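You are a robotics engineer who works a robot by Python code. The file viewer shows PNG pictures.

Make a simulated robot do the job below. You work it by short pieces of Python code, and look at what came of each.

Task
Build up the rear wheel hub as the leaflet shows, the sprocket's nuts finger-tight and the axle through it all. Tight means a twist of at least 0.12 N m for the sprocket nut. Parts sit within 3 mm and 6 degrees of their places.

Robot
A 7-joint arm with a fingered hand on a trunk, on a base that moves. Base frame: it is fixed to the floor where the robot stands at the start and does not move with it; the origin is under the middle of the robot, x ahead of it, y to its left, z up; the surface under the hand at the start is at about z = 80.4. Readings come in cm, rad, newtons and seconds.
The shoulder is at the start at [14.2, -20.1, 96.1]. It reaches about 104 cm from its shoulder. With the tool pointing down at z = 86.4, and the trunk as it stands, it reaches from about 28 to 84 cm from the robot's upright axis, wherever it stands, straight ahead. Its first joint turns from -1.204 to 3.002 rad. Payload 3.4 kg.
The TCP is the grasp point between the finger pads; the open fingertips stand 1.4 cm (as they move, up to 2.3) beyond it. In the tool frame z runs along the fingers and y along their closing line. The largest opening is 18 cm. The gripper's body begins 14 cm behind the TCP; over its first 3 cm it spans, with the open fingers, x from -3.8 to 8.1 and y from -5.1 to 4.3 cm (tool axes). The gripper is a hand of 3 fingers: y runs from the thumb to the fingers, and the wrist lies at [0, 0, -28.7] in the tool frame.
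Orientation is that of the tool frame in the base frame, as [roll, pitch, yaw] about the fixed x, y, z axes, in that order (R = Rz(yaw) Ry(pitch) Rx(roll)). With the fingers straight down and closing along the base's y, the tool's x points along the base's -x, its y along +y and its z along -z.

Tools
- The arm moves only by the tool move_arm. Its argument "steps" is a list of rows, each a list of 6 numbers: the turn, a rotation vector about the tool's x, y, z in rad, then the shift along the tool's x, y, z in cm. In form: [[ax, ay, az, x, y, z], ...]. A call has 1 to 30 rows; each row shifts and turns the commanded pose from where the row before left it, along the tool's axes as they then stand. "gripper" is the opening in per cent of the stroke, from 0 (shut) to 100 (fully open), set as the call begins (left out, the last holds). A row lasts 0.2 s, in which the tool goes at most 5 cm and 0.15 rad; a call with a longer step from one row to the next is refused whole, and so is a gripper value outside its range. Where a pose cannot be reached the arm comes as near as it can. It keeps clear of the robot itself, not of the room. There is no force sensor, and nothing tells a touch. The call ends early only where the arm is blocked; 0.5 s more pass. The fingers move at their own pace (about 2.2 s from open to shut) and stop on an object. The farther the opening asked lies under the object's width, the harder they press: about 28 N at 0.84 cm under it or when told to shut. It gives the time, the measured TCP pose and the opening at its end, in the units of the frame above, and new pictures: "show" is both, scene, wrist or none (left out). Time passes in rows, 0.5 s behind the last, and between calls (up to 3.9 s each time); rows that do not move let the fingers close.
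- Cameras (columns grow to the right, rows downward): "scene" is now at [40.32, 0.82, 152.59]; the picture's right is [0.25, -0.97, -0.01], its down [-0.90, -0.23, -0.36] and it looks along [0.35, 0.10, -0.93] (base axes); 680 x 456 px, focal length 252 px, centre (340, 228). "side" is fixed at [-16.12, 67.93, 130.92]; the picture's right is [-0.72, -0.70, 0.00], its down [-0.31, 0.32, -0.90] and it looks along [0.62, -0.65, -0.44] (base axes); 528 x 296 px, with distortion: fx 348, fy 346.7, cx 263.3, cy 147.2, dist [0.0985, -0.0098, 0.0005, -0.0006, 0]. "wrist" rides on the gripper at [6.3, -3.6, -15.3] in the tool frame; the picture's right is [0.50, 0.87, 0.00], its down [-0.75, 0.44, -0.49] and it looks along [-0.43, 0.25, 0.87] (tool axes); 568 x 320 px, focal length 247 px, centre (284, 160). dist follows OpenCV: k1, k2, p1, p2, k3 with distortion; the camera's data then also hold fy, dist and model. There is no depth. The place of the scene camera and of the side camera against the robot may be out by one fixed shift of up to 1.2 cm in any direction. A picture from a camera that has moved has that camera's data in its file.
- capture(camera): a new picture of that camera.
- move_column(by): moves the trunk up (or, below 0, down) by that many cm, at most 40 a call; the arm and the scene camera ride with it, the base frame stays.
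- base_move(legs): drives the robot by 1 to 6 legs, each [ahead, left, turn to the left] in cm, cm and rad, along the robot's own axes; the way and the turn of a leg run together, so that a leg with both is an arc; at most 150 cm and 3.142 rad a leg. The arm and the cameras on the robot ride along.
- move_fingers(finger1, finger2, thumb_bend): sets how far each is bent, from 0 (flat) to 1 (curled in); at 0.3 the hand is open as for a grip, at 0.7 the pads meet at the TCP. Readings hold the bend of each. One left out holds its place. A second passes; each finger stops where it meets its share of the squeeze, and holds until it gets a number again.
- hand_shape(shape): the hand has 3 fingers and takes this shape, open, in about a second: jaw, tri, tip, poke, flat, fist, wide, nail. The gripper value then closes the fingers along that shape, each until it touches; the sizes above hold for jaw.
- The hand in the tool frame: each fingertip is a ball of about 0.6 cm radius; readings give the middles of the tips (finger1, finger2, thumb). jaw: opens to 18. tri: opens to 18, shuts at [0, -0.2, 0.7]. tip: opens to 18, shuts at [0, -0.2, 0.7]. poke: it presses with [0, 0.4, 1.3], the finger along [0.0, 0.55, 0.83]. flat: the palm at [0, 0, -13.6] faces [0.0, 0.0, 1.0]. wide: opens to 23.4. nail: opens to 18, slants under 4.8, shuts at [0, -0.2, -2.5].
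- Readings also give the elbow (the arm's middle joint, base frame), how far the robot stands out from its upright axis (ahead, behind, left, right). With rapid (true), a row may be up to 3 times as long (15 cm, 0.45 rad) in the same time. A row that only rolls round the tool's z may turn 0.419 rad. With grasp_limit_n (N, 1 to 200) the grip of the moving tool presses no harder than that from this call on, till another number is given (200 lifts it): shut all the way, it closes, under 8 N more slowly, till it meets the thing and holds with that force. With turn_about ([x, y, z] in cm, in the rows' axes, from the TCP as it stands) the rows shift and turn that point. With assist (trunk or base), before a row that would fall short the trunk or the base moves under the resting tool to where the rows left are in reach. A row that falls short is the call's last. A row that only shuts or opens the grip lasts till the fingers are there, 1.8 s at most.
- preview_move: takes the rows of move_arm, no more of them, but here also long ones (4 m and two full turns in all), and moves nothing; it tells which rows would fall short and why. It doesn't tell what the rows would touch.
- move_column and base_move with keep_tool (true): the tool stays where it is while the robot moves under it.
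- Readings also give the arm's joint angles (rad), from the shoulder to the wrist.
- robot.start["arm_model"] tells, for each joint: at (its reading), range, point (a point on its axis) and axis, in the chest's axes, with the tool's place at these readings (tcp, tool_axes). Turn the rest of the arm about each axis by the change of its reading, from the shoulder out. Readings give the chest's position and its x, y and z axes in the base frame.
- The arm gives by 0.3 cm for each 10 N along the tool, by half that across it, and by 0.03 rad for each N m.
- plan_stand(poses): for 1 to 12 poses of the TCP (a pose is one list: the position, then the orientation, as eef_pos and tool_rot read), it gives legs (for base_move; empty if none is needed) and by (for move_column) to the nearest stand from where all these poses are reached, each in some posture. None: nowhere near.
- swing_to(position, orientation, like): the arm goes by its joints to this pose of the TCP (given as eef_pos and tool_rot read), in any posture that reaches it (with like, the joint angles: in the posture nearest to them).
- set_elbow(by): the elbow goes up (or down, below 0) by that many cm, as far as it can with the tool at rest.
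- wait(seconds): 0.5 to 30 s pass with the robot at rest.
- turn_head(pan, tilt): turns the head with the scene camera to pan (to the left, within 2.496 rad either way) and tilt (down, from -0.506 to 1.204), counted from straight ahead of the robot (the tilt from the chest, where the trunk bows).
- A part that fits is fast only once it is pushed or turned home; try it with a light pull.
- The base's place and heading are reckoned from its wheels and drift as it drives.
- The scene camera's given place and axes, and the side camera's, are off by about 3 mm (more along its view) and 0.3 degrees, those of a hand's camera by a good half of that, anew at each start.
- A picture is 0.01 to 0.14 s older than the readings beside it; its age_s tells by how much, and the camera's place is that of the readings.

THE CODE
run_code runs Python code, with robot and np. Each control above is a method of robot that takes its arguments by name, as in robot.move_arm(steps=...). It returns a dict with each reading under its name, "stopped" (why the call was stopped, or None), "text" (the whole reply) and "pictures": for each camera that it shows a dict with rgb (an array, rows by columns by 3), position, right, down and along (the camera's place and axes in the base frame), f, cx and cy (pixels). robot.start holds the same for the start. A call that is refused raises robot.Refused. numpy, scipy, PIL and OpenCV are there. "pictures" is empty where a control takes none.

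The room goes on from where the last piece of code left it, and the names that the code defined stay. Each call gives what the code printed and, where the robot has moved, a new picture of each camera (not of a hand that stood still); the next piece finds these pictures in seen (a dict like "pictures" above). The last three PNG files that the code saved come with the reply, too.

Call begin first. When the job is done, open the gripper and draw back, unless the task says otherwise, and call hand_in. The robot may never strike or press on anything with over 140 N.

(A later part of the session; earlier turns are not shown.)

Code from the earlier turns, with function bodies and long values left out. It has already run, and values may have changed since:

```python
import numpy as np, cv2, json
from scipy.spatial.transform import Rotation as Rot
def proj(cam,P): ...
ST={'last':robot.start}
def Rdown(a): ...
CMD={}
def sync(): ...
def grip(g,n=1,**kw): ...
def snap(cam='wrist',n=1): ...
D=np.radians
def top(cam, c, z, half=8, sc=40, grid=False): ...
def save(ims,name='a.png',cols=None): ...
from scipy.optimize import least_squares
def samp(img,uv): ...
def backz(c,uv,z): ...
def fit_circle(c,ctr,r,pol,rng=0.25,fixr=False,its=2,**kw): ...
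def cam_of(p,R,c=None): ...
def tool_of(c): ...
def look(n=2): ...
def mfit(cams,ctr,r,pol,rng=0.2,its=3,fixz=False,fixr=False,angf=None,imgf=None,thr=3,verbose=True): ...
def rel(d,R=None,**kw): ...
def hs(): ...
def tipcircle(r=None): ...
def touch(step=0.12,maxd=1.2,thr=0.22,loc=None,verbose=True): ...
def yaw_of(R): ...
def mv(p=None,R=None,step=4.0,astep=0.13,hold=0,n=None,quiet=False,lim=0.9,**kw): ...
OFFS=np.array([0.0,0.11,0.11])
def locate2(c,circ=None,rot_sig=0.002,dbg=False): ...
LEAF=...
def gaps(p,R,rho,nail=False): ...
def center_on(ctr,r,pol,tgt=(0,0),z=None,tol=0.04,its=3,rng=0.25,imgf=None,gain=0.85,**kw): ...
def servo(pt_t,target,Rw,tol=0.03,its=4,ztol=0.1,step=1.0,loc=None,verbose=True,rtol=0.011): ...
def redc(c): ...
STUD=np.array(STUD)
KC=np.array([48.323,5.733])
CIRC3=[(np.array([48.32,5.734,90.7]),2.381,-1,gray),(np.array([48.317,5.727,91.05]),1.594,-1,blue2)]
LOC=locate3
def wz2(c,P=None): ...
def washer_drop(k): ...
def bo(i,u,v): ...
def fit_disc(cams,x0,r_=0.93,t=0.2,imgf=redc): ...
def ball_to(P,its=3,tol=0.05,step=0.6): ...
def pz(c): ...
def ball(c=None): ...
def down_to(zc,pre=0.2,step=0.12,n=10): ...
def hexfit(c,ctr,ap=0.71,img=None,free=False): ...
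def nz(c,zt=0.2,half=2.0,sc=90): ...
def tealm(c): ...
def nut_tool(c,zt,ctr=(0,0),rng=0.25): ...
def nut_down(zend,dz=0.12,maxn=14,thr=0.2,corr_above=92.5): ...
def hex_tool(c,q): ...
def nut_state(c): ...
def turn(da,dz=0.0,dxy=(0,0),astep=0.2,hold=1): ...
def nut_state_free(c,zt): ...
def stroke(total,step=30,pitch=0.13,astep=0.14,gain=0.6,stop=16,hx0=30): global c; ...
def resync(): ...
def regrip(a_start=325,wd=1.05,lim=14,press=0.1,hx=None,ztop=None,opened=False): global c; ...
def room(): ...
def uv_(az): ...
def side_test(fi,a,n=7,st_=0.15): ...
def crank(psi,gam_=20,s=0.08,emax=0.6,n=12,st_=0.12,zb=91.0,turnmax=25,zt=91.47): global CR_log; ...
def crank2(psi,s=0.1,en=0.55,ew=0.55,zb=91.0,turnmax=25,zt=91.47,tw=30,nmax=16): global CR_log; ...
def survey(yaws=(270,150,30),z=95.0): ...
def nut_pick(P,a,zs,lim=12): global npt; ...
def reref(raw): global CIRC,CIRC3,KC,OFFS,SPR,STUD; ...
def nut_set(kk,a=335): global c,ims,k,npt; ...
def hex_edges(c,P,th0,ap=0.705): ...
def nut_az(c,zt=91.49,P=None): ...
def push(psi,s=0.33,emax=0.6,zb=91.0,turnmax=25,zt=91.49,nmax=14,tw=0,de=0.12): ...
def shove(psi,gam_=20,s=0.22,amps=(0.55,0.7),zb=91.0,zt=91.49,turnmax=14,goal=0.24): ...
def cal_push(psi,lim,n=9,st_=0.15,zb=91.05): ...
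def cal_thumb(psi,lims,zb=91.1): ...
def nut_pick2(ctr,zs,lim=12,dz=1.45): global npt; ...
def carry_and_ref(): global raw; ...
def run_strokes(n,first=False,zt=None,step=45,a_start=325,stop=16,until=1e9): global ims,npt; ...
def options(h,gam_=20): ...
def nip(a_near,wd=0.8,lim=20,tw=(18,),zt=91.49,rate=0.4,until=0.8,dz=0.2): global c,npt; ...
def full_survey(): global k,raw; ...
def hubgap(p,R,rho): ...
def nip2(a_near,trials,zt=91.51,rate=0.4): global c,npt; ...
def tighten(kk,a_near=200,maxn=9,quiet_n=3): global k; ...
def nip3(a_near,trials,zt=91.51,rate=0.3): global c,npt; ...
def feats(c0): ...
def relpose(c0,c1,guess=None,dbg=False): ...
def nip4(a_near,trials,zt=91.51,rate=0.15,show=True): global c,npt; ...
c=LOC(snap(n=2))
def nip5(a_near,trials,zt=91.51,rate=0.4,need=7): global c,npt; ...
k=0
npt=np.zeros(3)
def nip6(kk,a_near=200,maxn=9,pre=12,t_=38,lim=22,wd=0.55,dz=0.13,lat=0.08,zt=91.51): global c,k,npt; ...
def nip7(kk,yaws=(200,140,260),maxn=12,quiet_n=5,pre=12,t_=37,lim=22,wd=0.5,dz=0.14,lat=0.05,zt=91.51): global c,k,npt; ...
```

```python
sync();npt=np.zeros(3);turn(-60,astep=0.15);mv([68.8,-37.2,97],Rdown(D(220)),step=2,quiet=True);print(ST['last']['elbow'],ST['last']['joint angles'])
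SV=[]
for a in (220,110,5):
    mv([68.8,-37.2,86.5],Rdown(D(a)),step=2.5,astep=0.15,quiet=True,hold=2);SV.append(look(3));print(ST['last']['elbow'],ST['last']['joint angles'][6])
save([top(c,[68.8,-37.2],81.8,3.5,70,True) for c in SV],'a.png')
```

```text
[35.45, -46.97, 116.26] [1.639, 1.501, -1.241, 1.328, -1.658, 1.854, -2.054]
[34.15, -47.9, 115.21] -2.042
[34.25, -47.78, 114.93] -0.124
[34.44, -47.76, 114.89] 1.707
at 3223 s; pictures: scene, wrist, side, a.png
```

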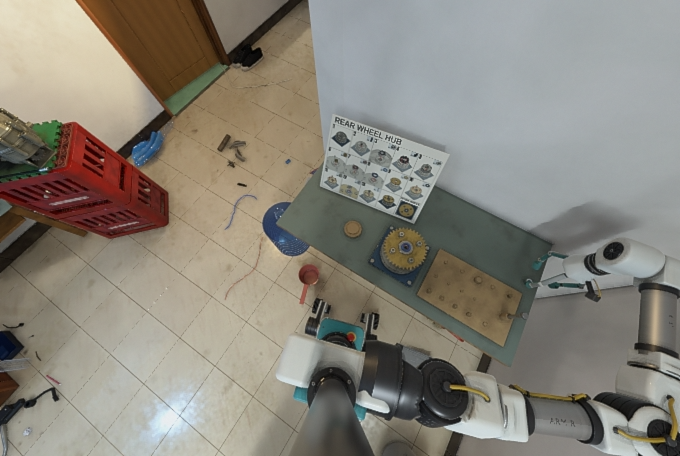

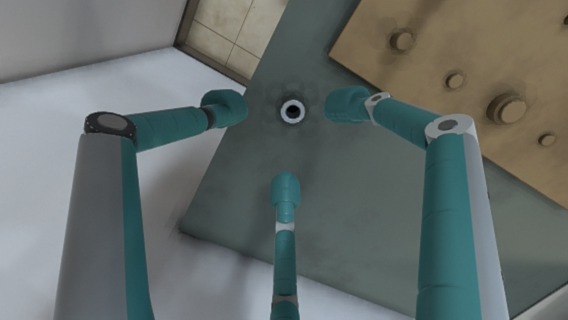

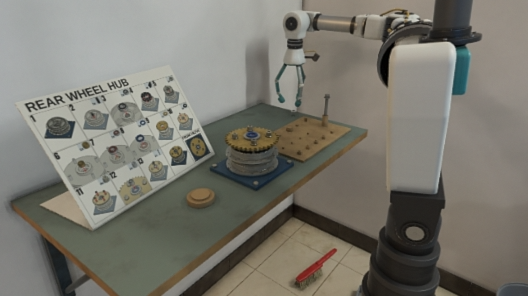

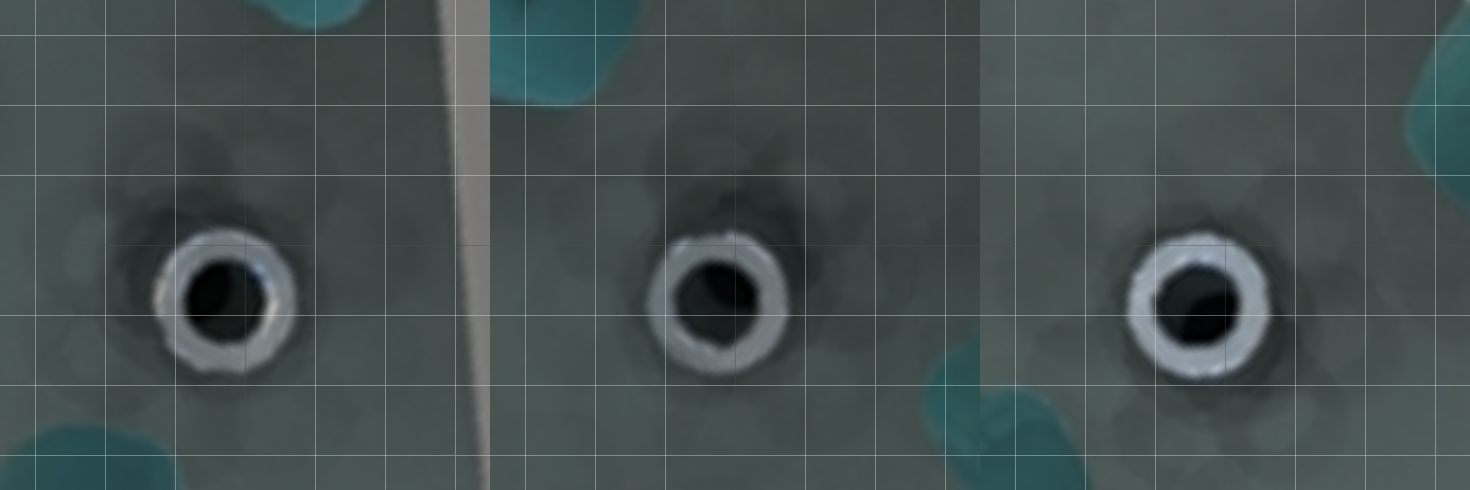

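```python
xo=mfit(SV,[67.97,-36.9,81.8],1.0,-1,0.25);xi=mfit(SV,xo[:3],0.62,1,0.2)
im=[np.clip(255*(top(c,xo,xo[2],2,110)/255.)**0.6*1.2,0,255).astype(np.uint8) for c in SV]
save(im,'a.png')
for c in SV:print(tool_of(c)[0],c['position'])
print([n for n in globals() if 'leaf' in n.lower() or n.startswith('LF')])
import glob;print(glob.glob('*.png'))
```

```text
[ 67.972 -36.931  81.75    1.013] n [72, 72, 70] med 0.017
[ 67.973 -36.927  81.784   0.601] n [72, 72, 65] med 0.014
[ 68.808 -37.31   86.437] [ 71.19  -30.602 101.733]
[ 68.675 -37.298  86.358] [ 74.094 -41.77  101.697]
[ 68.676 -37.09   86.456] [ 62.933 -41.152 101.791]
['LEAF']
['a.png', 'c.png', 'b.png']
at 3223 s; pictures: a.png
```

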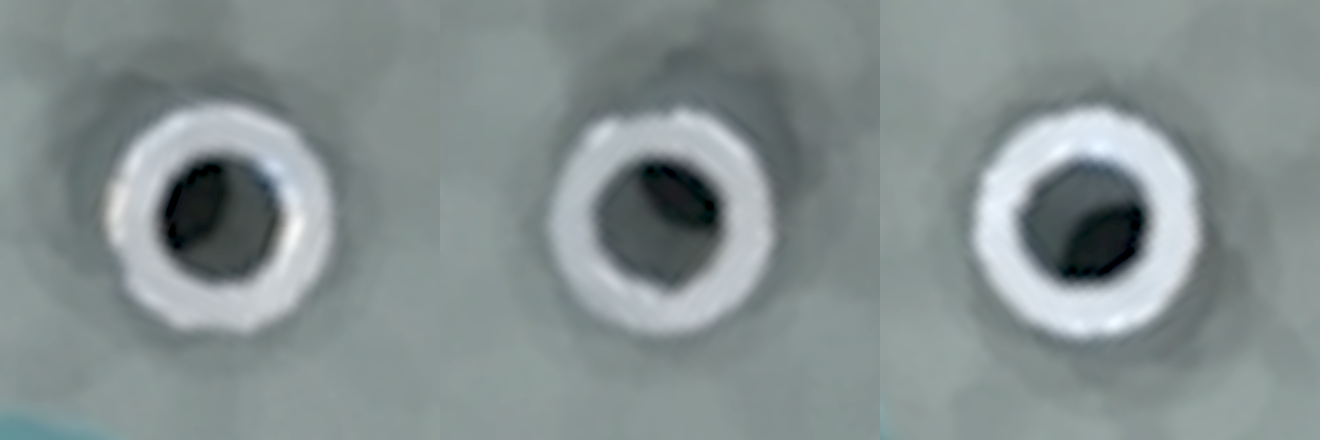

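```python
grip(3.2/18*100,1);ctr=np.r_[xi[:2],81.77]
mv([ctr[0],ctr[1],85.5],Rdown(D(150)),astep=0.15,quiet=True,hold=2)
c,ctr=center_on(ctr,0.6,1,z=83.6,rng=0.25,its=3,imgf=redc)
c,ctr=center_on(ctr,0.6,1,z=82.02,rng=0.2,its=5,imgf=redc,tol=0.035);hs()
im=[nz(c,0.25,2.2,90)];cpre=c;save(im,'a.png');print(tipcircle())
```

```text
obj [ 68.021 -37.012  81.77 ] 0.609 tool [ 67.924 -37.102  85.417] d [ 0.107  0.101 -1.817] tilt [ 2.7 -2.9  0. ]
  obj [ 67.94  -36.886  81.77 ] 0.623 tool [ 68.002 -36.873  83.59 ] d [-0.056 -0.009  0.   ] tilt [ 1.9 -3.2  0. ]
  obj [ 67.945 -36.876  81.77 ] 0.619 tool [ 67.998 -36.898  83.585] d [-0.048  0.026  0.   ] tilt [ 2.2 -2.7  0. ]
  obj [ 67.945 -36.876  81.77 ] 0.619 tool [ 67.998 -36.898  83.585] d [-0.048  0.025 -1.565] tilt [ 2.2 -2.7  0. ]
  obj [ 67.949 -36.911  81.77 ] 0.631 tool [ 67.874 -36.893  82.066] d [ 0.077 -0.017  0.   ] tilt [ 3.3 -4.5  0. ]
  obj [ 67.922 -36.89   81.77 ] 0.632 tool [ 67.92  -36.859  82.096] d [ 0.003 -0.03   0.   ] tilt [ 2.2 -3.3  0. ]
w 3.24 bend [0.63, 0.63, 0.63] tips [[1.86, 1.12, 0.77], [-1.92, 1.1, 0.69], [0.01, -2.32, 0.69]]
(array([-0.024, -0.084,  0.717]), 2.235823019188191)
at 3232 s; pictures: scene, wrist, side, a.png
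```

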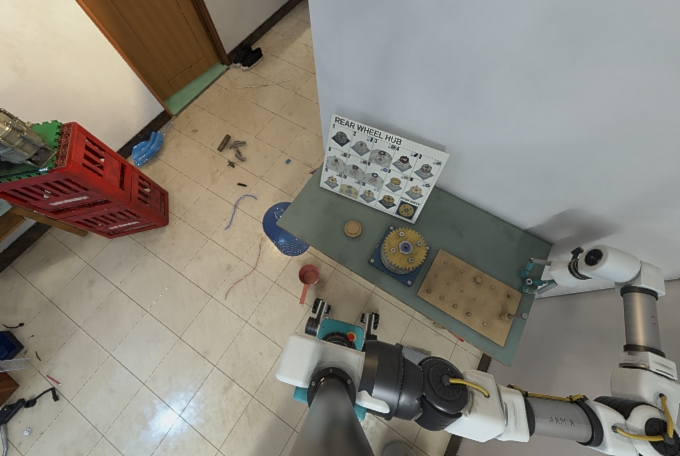

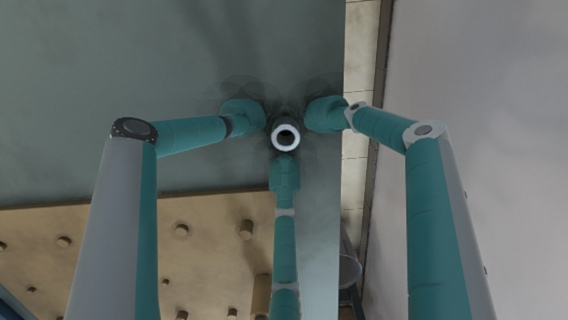

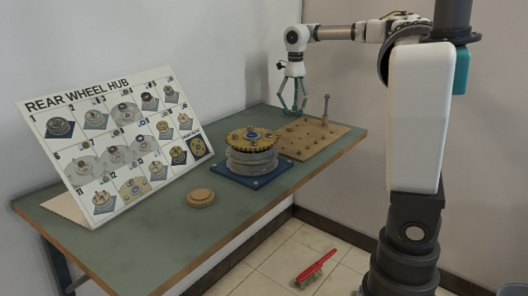

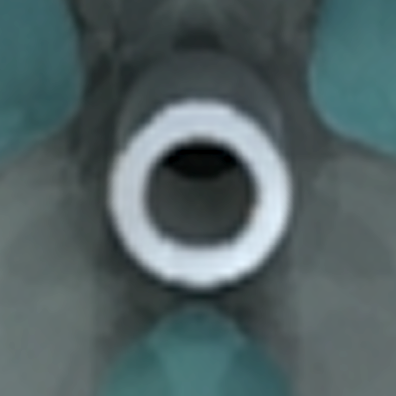

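```python
def sp_tool(c,zt,ctr=(0,0),r=0.625,rng=0.2):
    cc=cam_of(np.zeros(3),Rdown(0),c)
    f=fit_circle(cc,[-ctr[0],ctr[1],-zt],r,1,rng,its=3,img=redc(cc),mask=tealm(cc),n=60)
    return None if f is None else (np.array([-f[0][0],f[0][1],zt]),round(f[1],3),round(f[3],3),len(f[2]))
rel([0,0,-0.1],hold=1);c=look(3);zt=tool_of(c)[0][2]-ctr[2];print('free',sp_tool(c,zt));im=[nz(c,zt,2.2,90)]
grip(1.6/18*100,6,grasp_limit_n=9);hs();c=look(3);print('held',tool_of(c)[0],sp_tool(c,zt));im.append(nz(c,zt,2.2,90))
rel([0,0,1.5],step=0.4);c=look(3);h=sp_tool(c,zt);print('up',h);hs();im.append(nz(c,zt,2.2,90));save(im,'a.png');spt=h[0]
```

```text
free (array([ 0.024, -0.024,  0.202]), np.float64(0.633), np.float64(0.01), 60)
w 2.09 bend [0.67, 0.67, 0.65] tips [[1.09, 0.7, 0.56], [-1.23, 0.73, 0.57], [-0.02, -1.41, 0.56]]
held [ 67.971 -36.899  81.923] (array([-0.092, -0.04 ,  0.202]), np.float64(0.634), np.float64(0.007), 60)
up (array([-0.094, -0.043,  0.202]), np.float64(0.646), np.float64(0.006), 60)
w 2.09 bend [0.67, 0.67, 0.65] tips [[1.09, 0.7, 0.56], [-1.23, 0.73, 0.57], [-0.02, -1.41, 0.56]]
at 3236 s; pictures: scene, wrist, side, a.png
```

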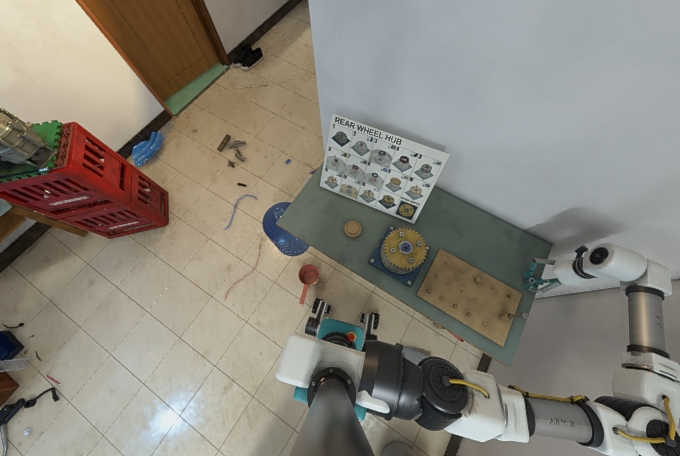

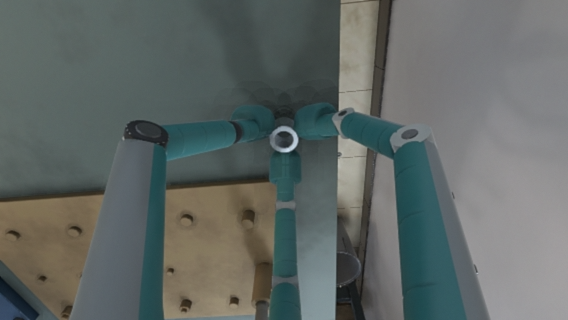

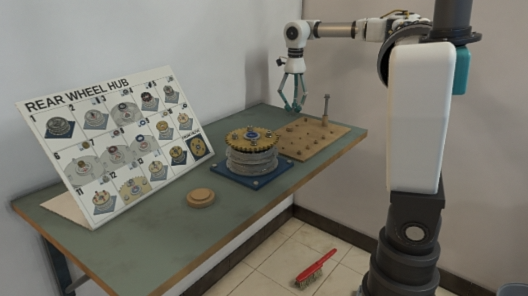

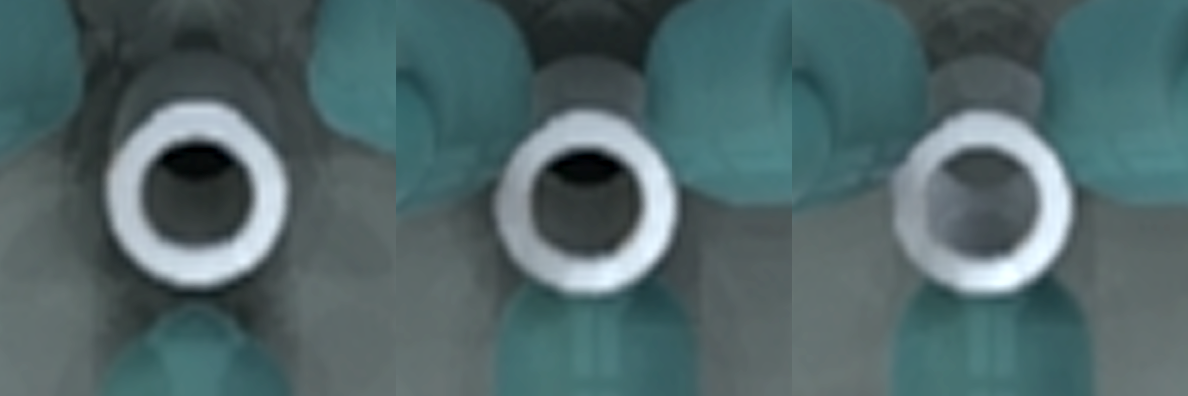

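```python
mv([68,-36.9,99],Rdown(D(150)),step=2.0,quiet=True)
for P in ([63,-22,99],[56,-8,99],[48.3,5.6,98]):mv(P,Rdown(D(150)),step=3,quiet=True)
raw=[]
for a in (170,60,280):
    mv([48.3,5.6,99],Rdown(D(a)),step=2.5,astep=0.15,quiet=True,hold=2);raw.append(snap(n=3))
hs();V=reref(raw);print(sp_tool(V[-1],0.17))
save([top(c,KC,91.08,3.2,80) for c in V],'b.png');save([nz(c,0.17,2.2,90) for c in V],'a.png')
```

```text
w 2.02 bend [0.68, 0.67, 0.65] tips [[1.12, 0.66, 0.65], [-1.17, 0.73, 0.54], [0.0, -1.51, 0.61]]
n 61 2 [] med 0.68 [-0.008  0.155 -0.04 ] [ 1.1 -0.2  2. ]
n 63 3 [] med 0.46 [0.033 0.123 0.041] [-0.5 -0.5  2.4]
n 71 3 [] med 0.49 [-0.031  0.075  0.065] [0.4 0.4 2.6]
[48.375  5.829 90.042] tilt [ 0.01 -0.09] yaw 7.5 re 7.186 [22, 21, 20] 0.26
[48.374  5.767 91.05   1.611] n [42, 40, 38] med 0.022
OFFS [-0.004  0.118  0.034] dyaw 1.81 shift [0.057 0.04 ] sprocket [0.064 0.052]
(array([-0.093, -0.21 ,  0.17 ]), np.float64(0.621), np.float64(0.005), 43)
at 3254 s; pictures: scene, wrist, side, b.png, a.png
```

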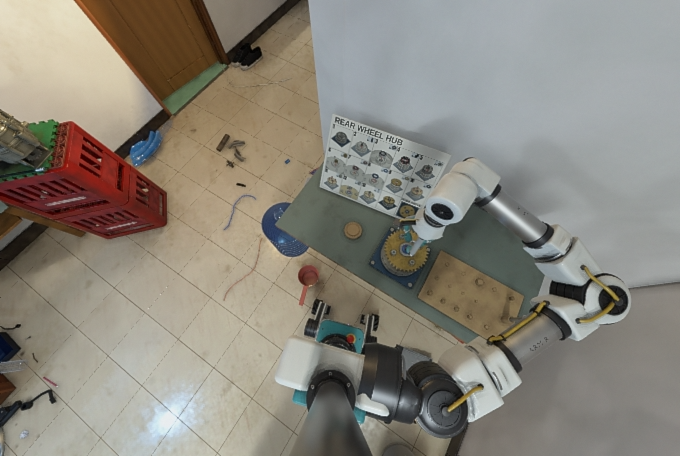

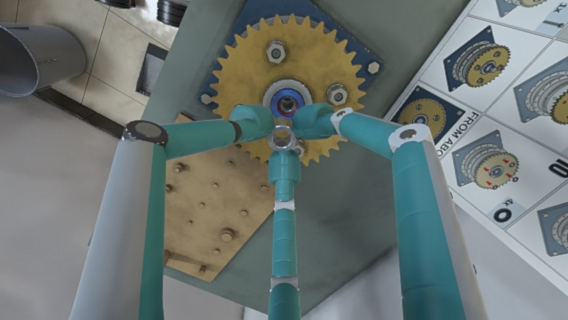

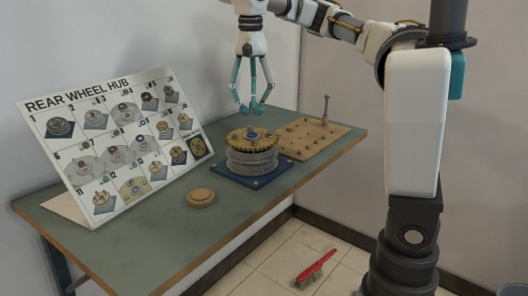

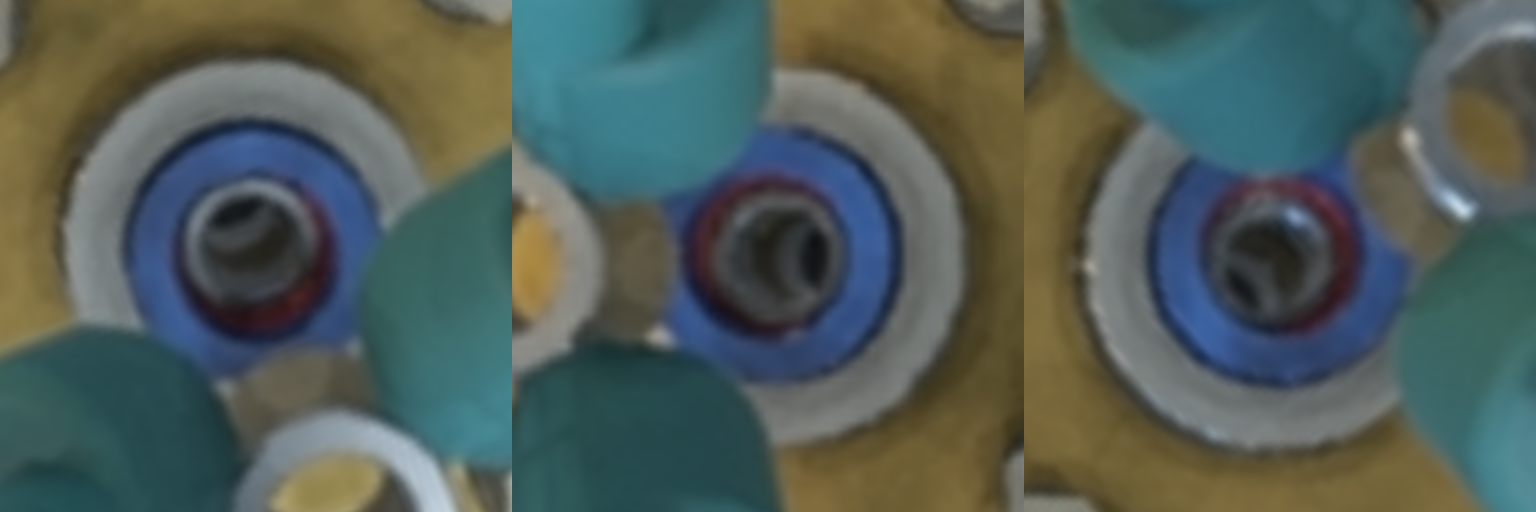

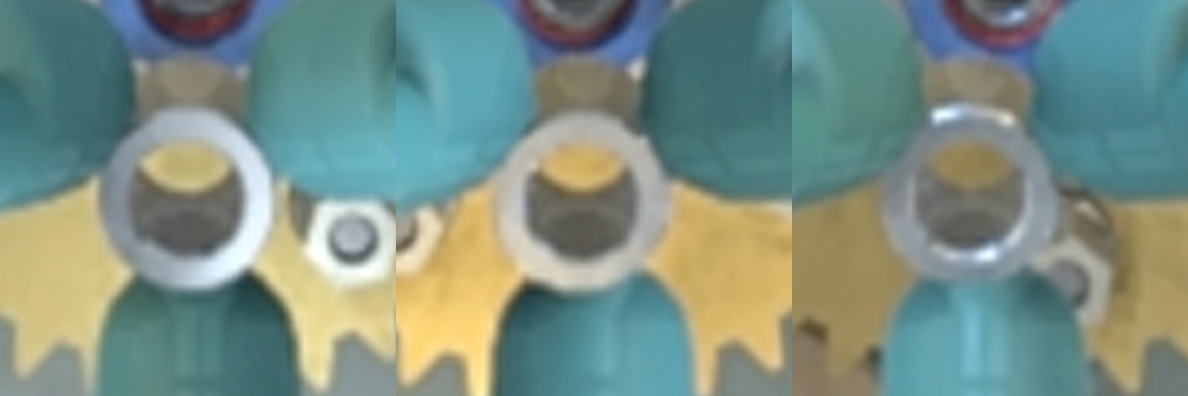

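```python
SH=1.8
def sp_fit(c,x0,its=4,rng=0.16,draw=False,skip=()):
    """x: top centre (3) and bottom centre offset (2), tool frame"""
    cc=cam_of(np.zeros(3),Rdown(0),c);R0=Rdown(0);m=cv2.dilate(tealm(c).astype(np.uint8),np.ones((3,3),np.uint8))>0;x=np.array(x0,float)
    ch=[c['rgb'][...,i].astype(np.float32) for i in range(3)]
    arcs=[(0,1.015,np.arange(0,360,6)),(0,0.625,np.arange(0,360,8)),(1,1.0,330+np.arange(-32,33,4)),(1,0.61,150+np.arange(-42,43,5))]
    def pts(x,end,r,an):
        ax=np.r_[x[3:5],SH];ax/=np.linalg.norm(ax);Rr=Rot.from_rotvec(np.cross([0,0,1],ax)).as_matrix()
        d=np.stack([np.cos(D(an)),np.sin(D(an)),0*an],-1)@Rr.T;o=x[:3]+ax*SH*end
        return (o+d[:,None]*np.atleast_1d(r)[None,:,None])@R0.T
    for it in range(its):
        E=[];t=np.linspace(-rng,rng,33)
        for ia,(end,r,an) in enumerate(arcs):
            if ia in skip:continue
            uv=proj(cc,pts(x,end,r+t,an.astype(float)));G=np.sqrt(sum(np.gradient(samp(q,uv),axis=1)**2 for q in ch))/np.linalg.norm(uv[:,1]-uv[:,0],axis=1)[:,None]
            for i in range(len(an)):
                j=G[i].argmax()
                if j in(0,32) or G[i,j]<7 or m[int(uv[i,j,1]),int(uv[i,j,0])]:continue
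                n=uv[i,-1]-uv[i,0];w=np.clip(G[i]-0.75*G[i,j],0,None)*(np.abs(np.arange(33)-j)<9);E.append((ia,float(an[i]),(uv[i]*w[:,None]).sum(0)/w.sum(),n/np.linalg.norm(n)))
        def f(y):
            o=[]
            for ia,(end,r,an) in enumerate(arcs):
                e=[q for q in E if q[0]==ia]
                if e:o.append(((proj(cc,pts(y,end,r,np.array([q[1] for q in e])))[:,0]-np.array([q[2] for q in e]))*np.array([q[3] for q in e])).sum(1))
            return np.r_[np.concatenate(o),(y[2]-x0[2])/0.01,(y[3:5]-x0[3:5])*1.0]
        s=least_squares(f,x,loss='cauchy',f_scale=0.25);x=s.x;rng=max(0.09,rng*0.75)
    im=None
    if draw:
        im=nz(c,x[2],2.2,110).copy();c2=cam_of(np.zeros(3),Rdown(D(150)),c)
        for end,r,an in arcs:
            for q in backz(c2,proj(cc,pts(x,end,r,an.astype(float)))[:,0],-x[2]):cv2.circle(im,(int((2.2-q[1])*110),int((2.2-q[0])*110)),1,(255,0,0),-1)
    return x,[sum(q[0]==i for q in E) for i in range(4)],round(float(np.median(np.abs(s.fun))),2),im
spbot=lambda x:x[:3]+np.r_[x[3:5],SH]
print(sp_fit(cpre,[0,0,0.32,0,0])[:3])
im=[]
for c in V:
    x,n,e,i_=sp_fit(c,[-0.1,-0.1,0.17,0,0],draw=True);print(x,n,e,spbot(x));im.append(i_)
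mv(np.r_[KC[:2],95],Rdown(D(200)),astep=0.12,quiet=True,hold=2);c=LOC(snap(n=3));x,n,e,i_=sp_fit(c,x,draw=True);print(x,n,e,spbot(x));im.append(i_);save(im,'a.png');spx=x
```

```text
(array([ 0.022,  0.02 ,  0.321, -0.022,  0.016]), [60, 45, 14, 17], 0.17)
[-0.045 -0.079  0.17  -0.111  0.039] [30, 43, 9, 17] 0.22 [-0.156 -0.04   1.97 ]
[-0.121 -0.084  0.17  -0.034  0.025] [34, 45, 9, 17] 0.23 [-0.156 -0.059  1.97 ]
[-0.114 -0.19   0.17  -0.063  0.051] [26, 45, 9, 17] 0.24 [-0.177 -0.139  1.97 ]
[-0.11  -0.202  0.17  -0.058  0.041] [26, 40, 15, 17] 0.22 [-0.168 -0.162  1.97 ]
at 3257 s; pictures: scene, wrist, side, a.png
```

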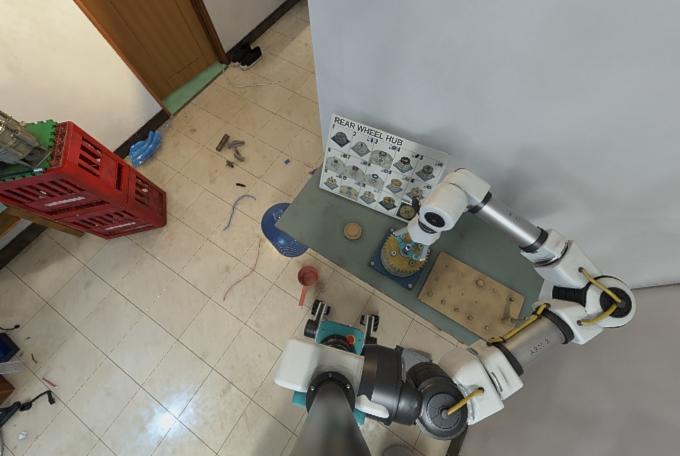

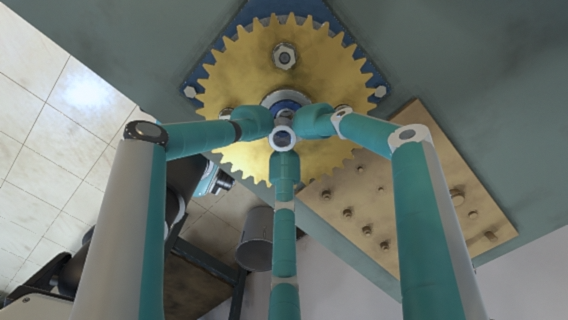

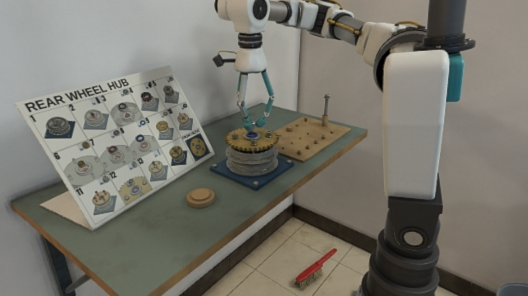

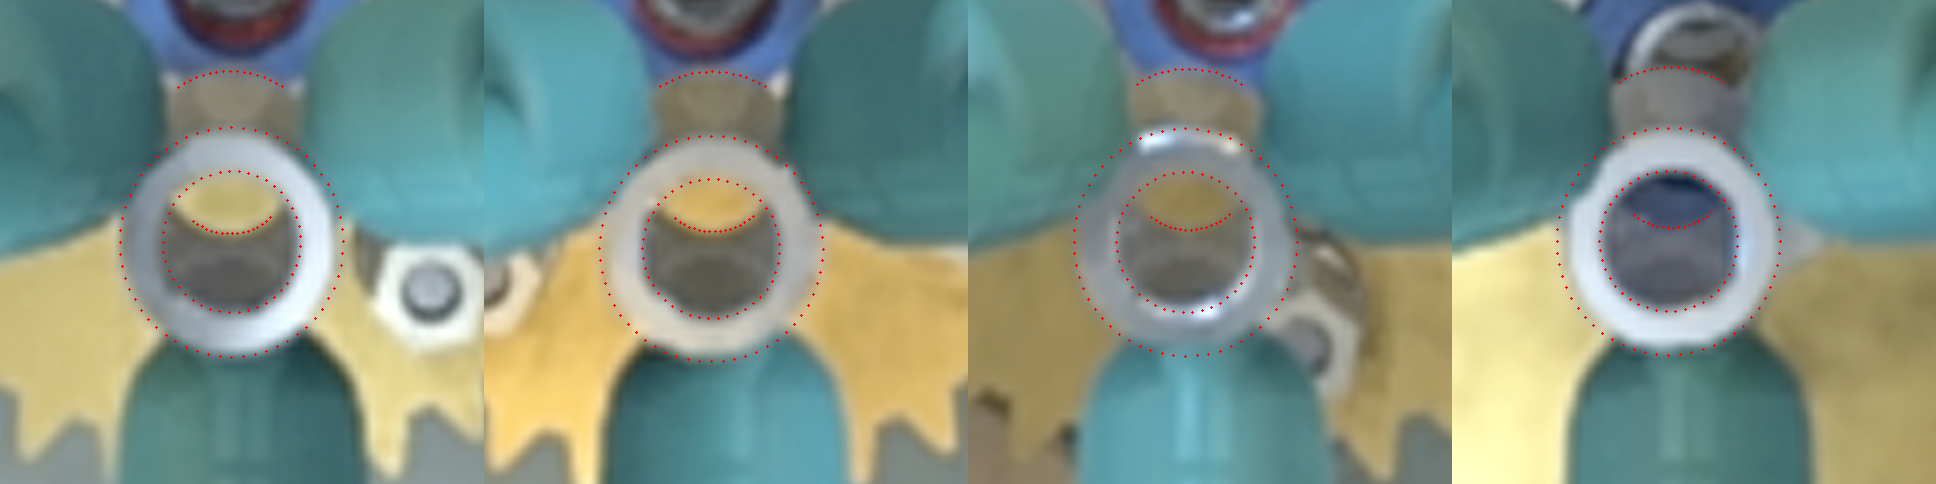

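```python
SC=CIRC3[1][0][:2].copy();print(SC);Rw=Rdown(D(200));im=[]
for z in (92.2,91.4):
    c=servo(spbot(spx),np.r_[SC,z],Rw,tol=0.03,its=4,ztol=0.06,rtol=0.008)
    spx,n,e,i_=sp_fit(c,spx,draw=True);p,R=tool_of(c);print(spx,n,e,p+R@spbot(spx));im+=[i_,nz(c,spx[2]+1.8,2.2,110)]
save(im,'a.png')
```

```text
[48.374  5.767]
  at [48.115  5.925 92.99 ] d [ 0.259 -0.158 -0.79 ] rot [ 3.5  1.  -9.6]
  at [48.327  5.75  92.227] d [ 0.047  0.017 -0.027] rot [2.6 1.7 0.4]
  at [48.376  5.758 92.244] d [-0.001  0.009 -0.044] rot [2.2 0.9 0.5]
[-0.113 -0.193  0.171 -0.053  0.014] [23, 45, 10, 17] 0.16 [48.372  5.775 92.244]
  at [48.355  5.767 92.236] d [ 0.019  0.    -0.836] rot [1.7 1.5 1.1]
  at [48.348  5.819 91.384] d [ 0.026 -0.052  0.016] rot [ 2.4 -1.3  0.9]
  at [48.35   5.728 91.41 ] d [ 0.024  0.039 -0.01 ] rot [1.8 0.5 0.3]
  at [48.349  5.694 91.291] d [0.025 0.073 0.109] rot [2.  0.6 0.5]
[-0.102 -0.199  0.171 -0.071  0.031] [25, 45, 6, 17] 0.16 [48.346  5.681 91.291]
at 3262 s; pictures: scene, wrist, side, a.png
```

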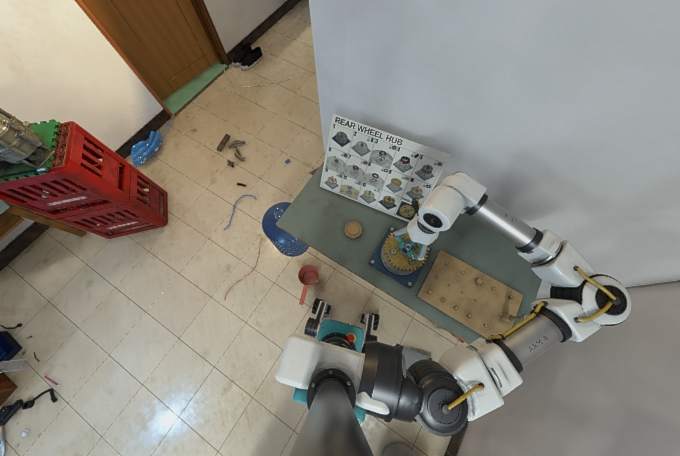

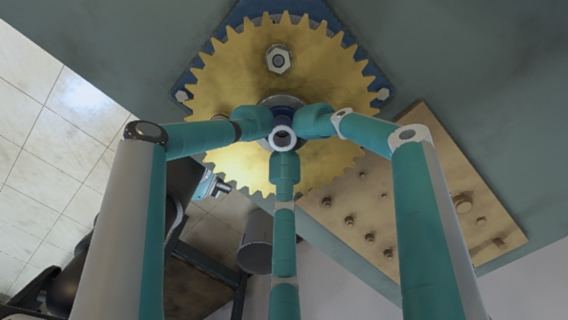

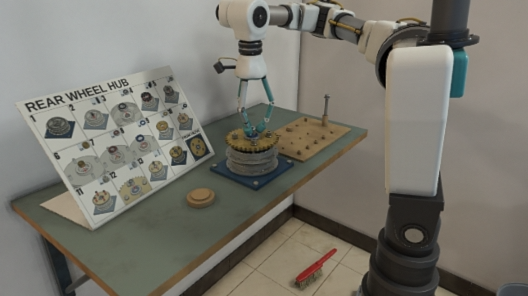

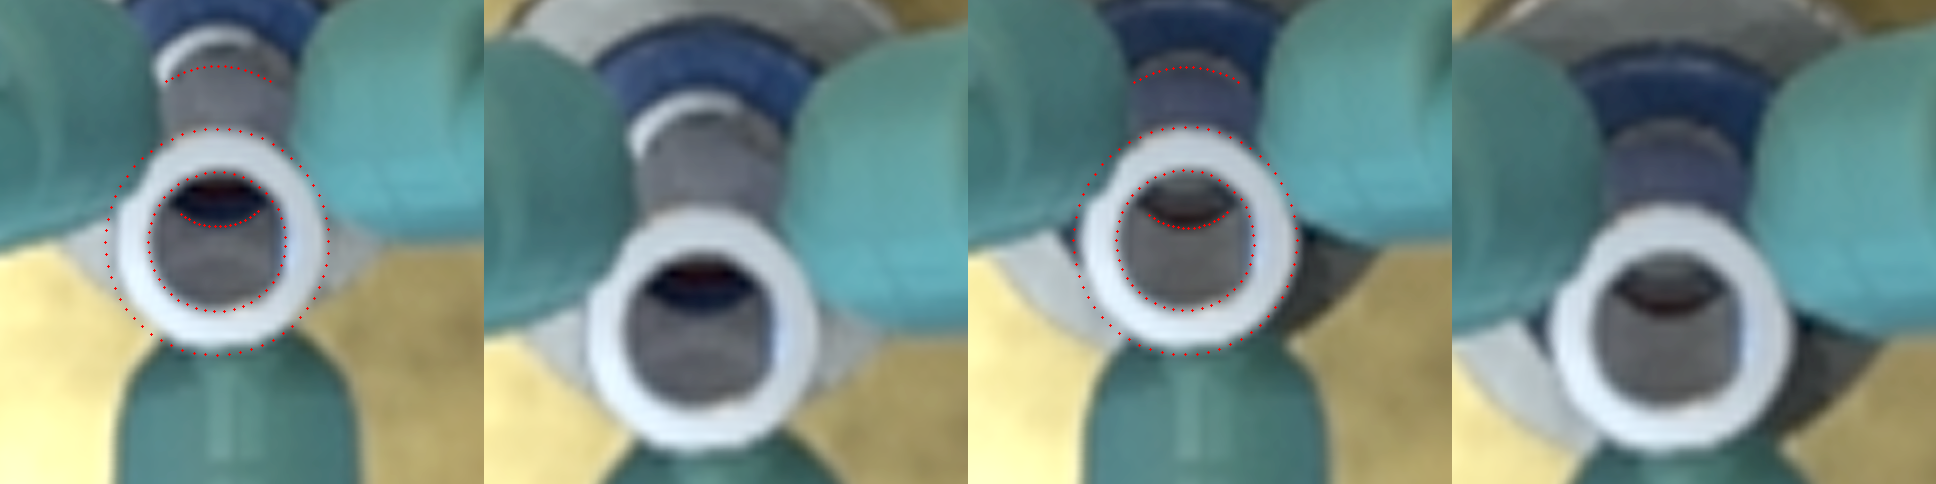

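```python
im=[];lag=[];Z=[]
def sp_state():
    global c,spx
    c=LOC(snap(n=2));spx,n,e,_=sp_fit(c,spx,its=2,rng=0.12,skip=(2,));p,R=tool_of(c);P=p+R@spbot(spx);return p,R,P
for i in range(16):
    p,R,P=sp_state();d=SC-P[:2];lag.append(p[2]-CMD['p'][2]);Z.append(p[2]);im.append(nz(c,spx[2]+1.2,1.8,80))
    print('P',P,'d',d,'in hand',spx[[0,1,3,4]],'lag',round(lag[-1]-min(lag),2))
    if P[2]<90.62 or (len(lag)>2 and lag[-1]-min(lag)>0.2):break
    ok=np.linalg.norm(d)<0.05 or P[2]<91.0
    rel(np.r_[np.clip(d*0.7,-0.06,0.06)*(P[2]>90.95),-0.11 if ok else (-0.03 if P[2]>91.2 else 0)],hold=1)
save(im,'a.png',cols=6)
```

```text
P [48.344  5.679 91.296] d [0.03  0.089] in hand [-0.104 -0.199 -0.071  0.032] lag 0.0
P [48.382  5.754 91.266] d [-0.007  0.013] in hand [-0.101 -0.198 -0.093  0.031] lag 0.0
P [48.405  5.824 91.235] d [-0.031 -0.057] in hand [-0.099 -0.199 -0.06  -0.002] lag 0.08
P [48.379  5.846 91.212] d [-0.005 -0.079] in hand [-0.103 -0.2   -0.061 -0.001] lag 0.09
P [48.423  5.747 91.101] d [-0.048  0.02 ] in hand [-0.128 -0.202 -0.016  0.054] lag 0.0
P [48.419  5.741 91.086] d [-0.045  0.026] in hand [-0.128 -0.202 -0.016  0.055] lag 0.0
P [48.414  5.749 91.084] d [-0.04   0.018] in hand [-0.126 -0.204 -0.018  0.047] lag 0.0
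P [48.333  5.776 90.97 ] d [ 0.041 -0.009] in hand [-0.102 -0.209 -0.071  0.042] lag 0.0
P [48.515  5.776 90.846] d [-0.141 -0.009] in hand [-0.091 -0.208  0.043  0.1  ] lag 0.0
P [48.512  5.736 90.73 ] d [-0.138  0.031] in hand [-0.099 -0.209  0.01   0.11 ] lag 0.0
P [48.45   5.765 90.71 ] d [-0.076  0.002] in hand [-0.107 -0.209  0.005  0.091] lag 0.09
P [48.409  5.804 90.653] d [-0.034 -0.037] in hand [-0.126 -0.202  0.024  0.041] lag 0.14
P [48.38   5.787 90.579] d [-0.006 -0.02 ] in hand [-0.143 -0.183  0.025  0.047] lag 0.18
at 3269 s; pictures: scene, wrist, side, a.png
```

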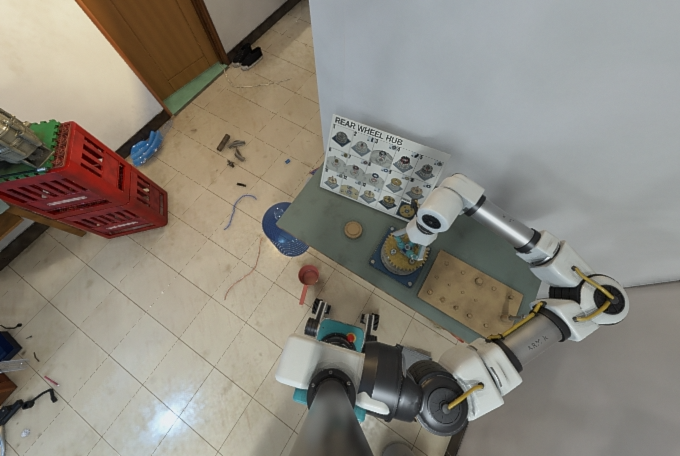

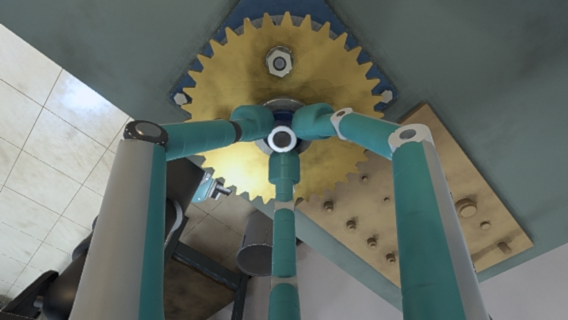

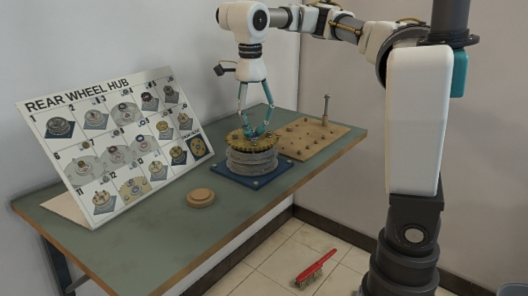

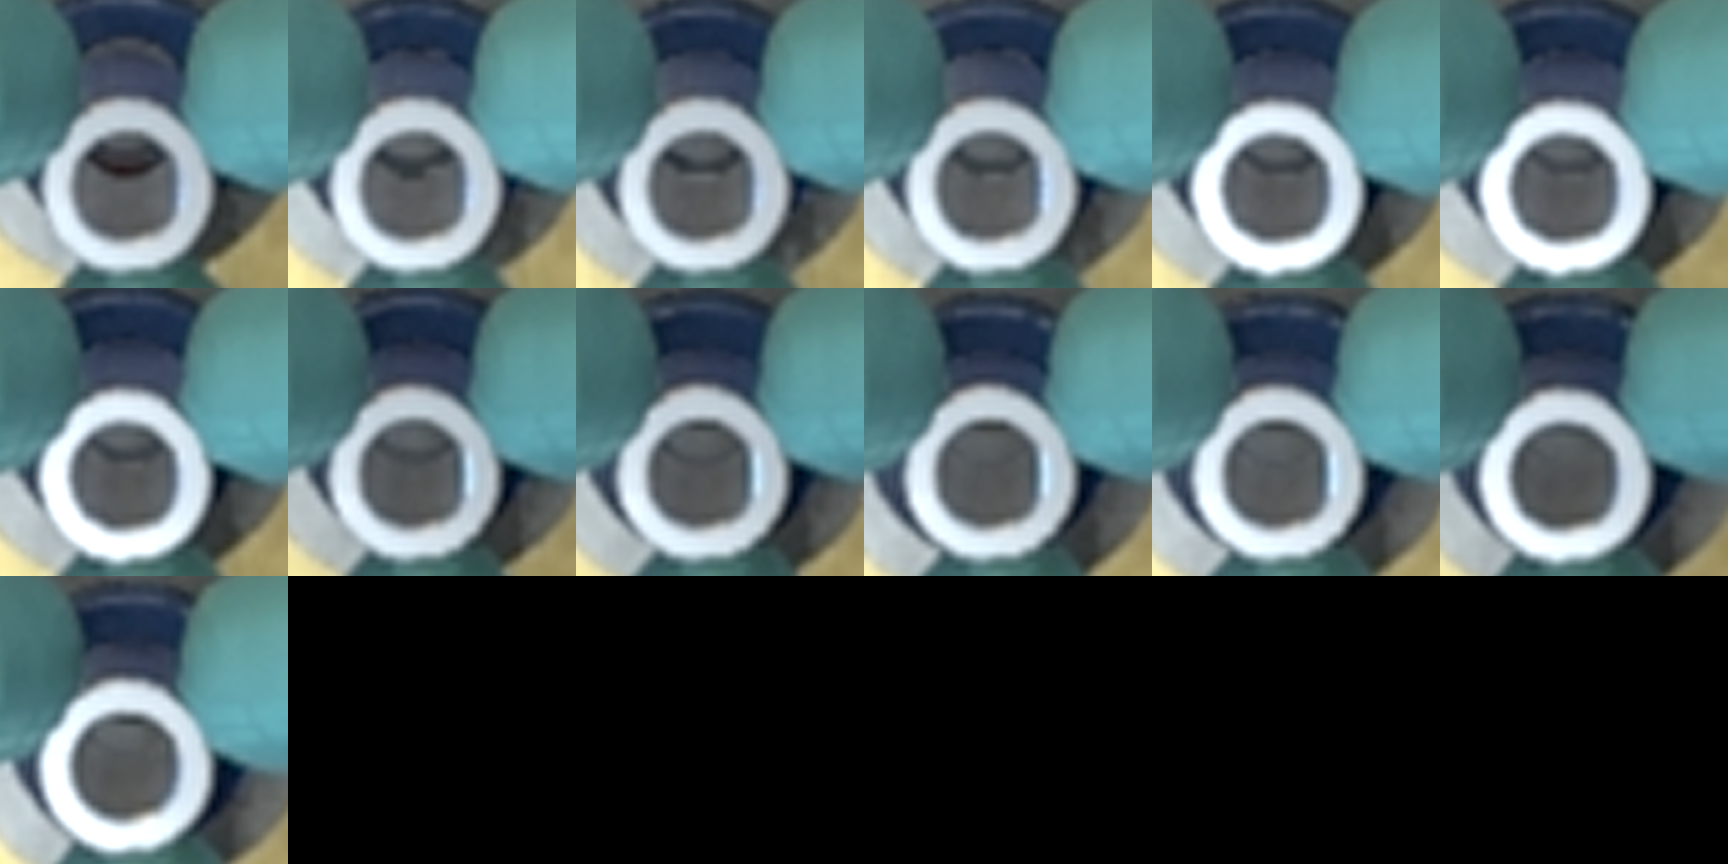

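```python
grip(3.4/18*100,2);rel([0,0,2.0],step=0.7);resync()
def survey2(z=96.5,op=13):
    global raw
    resync()
    if CMD['p'][2]<z-1:rel([0,0,z-CMD['p'][2]],step=1.5)
    mv([48.3,5.6,z+0.5],quiet=True);grip(op/18*100,4);raw=[]
    a0=np.degrees(yaw_of(CMD['R']))%360;ys=(60,170,280) if a0<170 else (280,170,60)
    for a in ys:
        mv([48.3,5.6,z],Rdown(D(a)),step=2.5,astep=0.15,quiet=True,hold=2);raw.append(snap(n=3))
    return raw
raw=survey2(95.5);V=[locate2(c,circ=[],dbg=True) for c in raw];V=[LOC(c) for c in raw]
xo=mfit(V,np.r_[SC,92.3],1.01,-1,0.2,imgf=redc);xi=mfit(V,np.r_[SC,92.3],0.62,1,0.2,imgf=redc)
save([top(c,KC,92.3,3.2,80) for c in V],'b.png')
```

```text
n 59 1 [] med 0.55 [-0.001  0.1    0.08 ] [ 0.2 -0.1  0.8]
n 49 2 [] med 0.43 [-0.039  0.19   0.016] [ 1.1 -0.2  2.5]
n 57 2 [] med 0.43 [-0.016  0.164  0.035] [0.1 0.3 3.2]
[48.345  5.816 92.31   1.   ] n [72, 72, 72] med 0.009
[48.341  5.819 92.347  0.62 ] n [72, 72, 72] med 0.009
at 3284 s; pictures: scene, wrist, side, b.png
```

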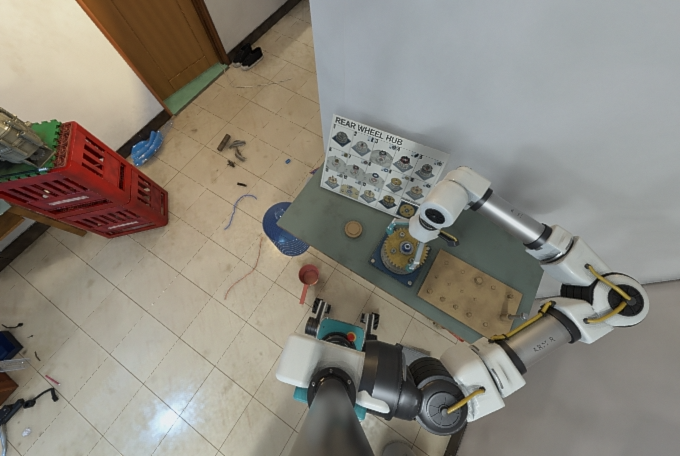

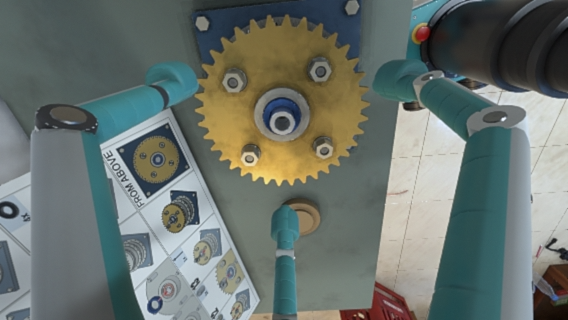

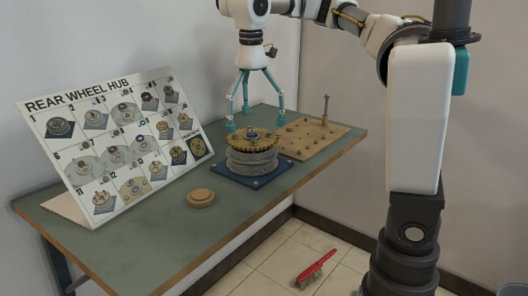

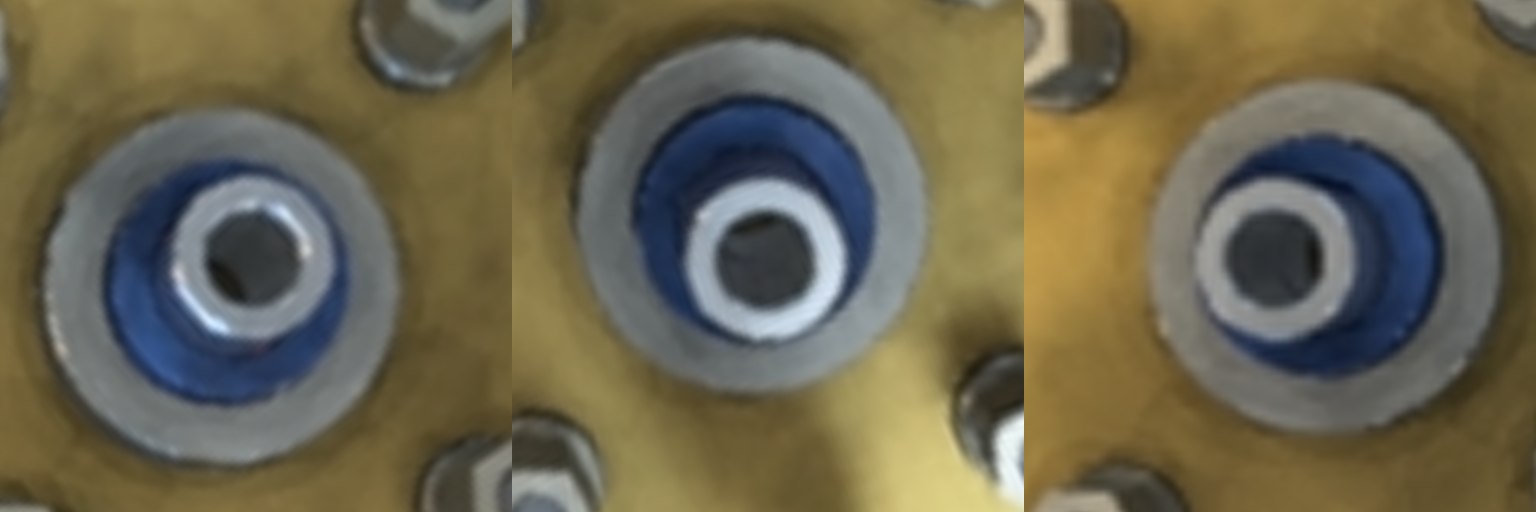

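```python
grip(0.5/18*100,6,grasp_limit_n=20);hs();SP=np.r_[48.343,5.817,92.33]
Rw=Rdown(D(200));c=servo(np.array([0,0,0.]),np.r_[SP[:2],94.1],Rw,tol=0.05,its=3)
z,lag=touch(step=0.13,maxd=1.2,thr=0.3,loc=LOC);print(z,lag)
rel([0,0,-0.2],hold=2);c=LOC(snap());print(tool_of(c)[0],CMD['p']);hs();rel([0,0,2.0],step=1)
raw=survey2(95.5);V=[LOC(c) for c in raw]
xo=mfit(V,np.r_[SC,92.3],1.01,-1,0.2,imgf=redc);xi=mfit(V,np.r_[SC,92.3],0.62,1,0.2,imgf=redc)
print(LEAF if np.size(LEAF)<30 else np.shape(LEAF))
```

```text
w 0.43 bend [0.69, 0.69, 0.69] tips [[0.79, 0.44, 0.7], [-0.89, 0.52, 0.81], [-0.05, -0.94, 0.8]]
  at [48.141  5.762 95.658] d [ 0.202  0.055 -1.558] rot [   2.     2.5 2437.6]
  at [48.266  5.749 94.041] d [0.077 0.068 0.059] rot [  3.2  -5.7 495.7]
  at [48.425  5.758 94.189] d [-0.082  0.059 -0.089] rot [ 0.6  5.3 95.3]
cmd [93.99 93.86 93.73 93.6  93.47 93.34 93.21] z [94.19 94.09 93.95 93.87 93.84 93.83 93.81]
93.81014715029256 0.37828945198292274
[48.374  5.78  93.788] [48.564  5.709 93.009]
w 0.66 bend [0.69, 0.69, 0.68] tips [[0.68, 0.4, 0.72], [-0.72, 0.43, 0.67], [0.0, -0.86, 0.72]]
[48.348  5.814 92.319  0.999] n [72, 72, 72] med 0.01
[48.348  5.816 92.352  0.621] n [72, 72, 72] med 0.009
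(8100, 3)
at 3310 s; pictures: scene, wrist, side
```

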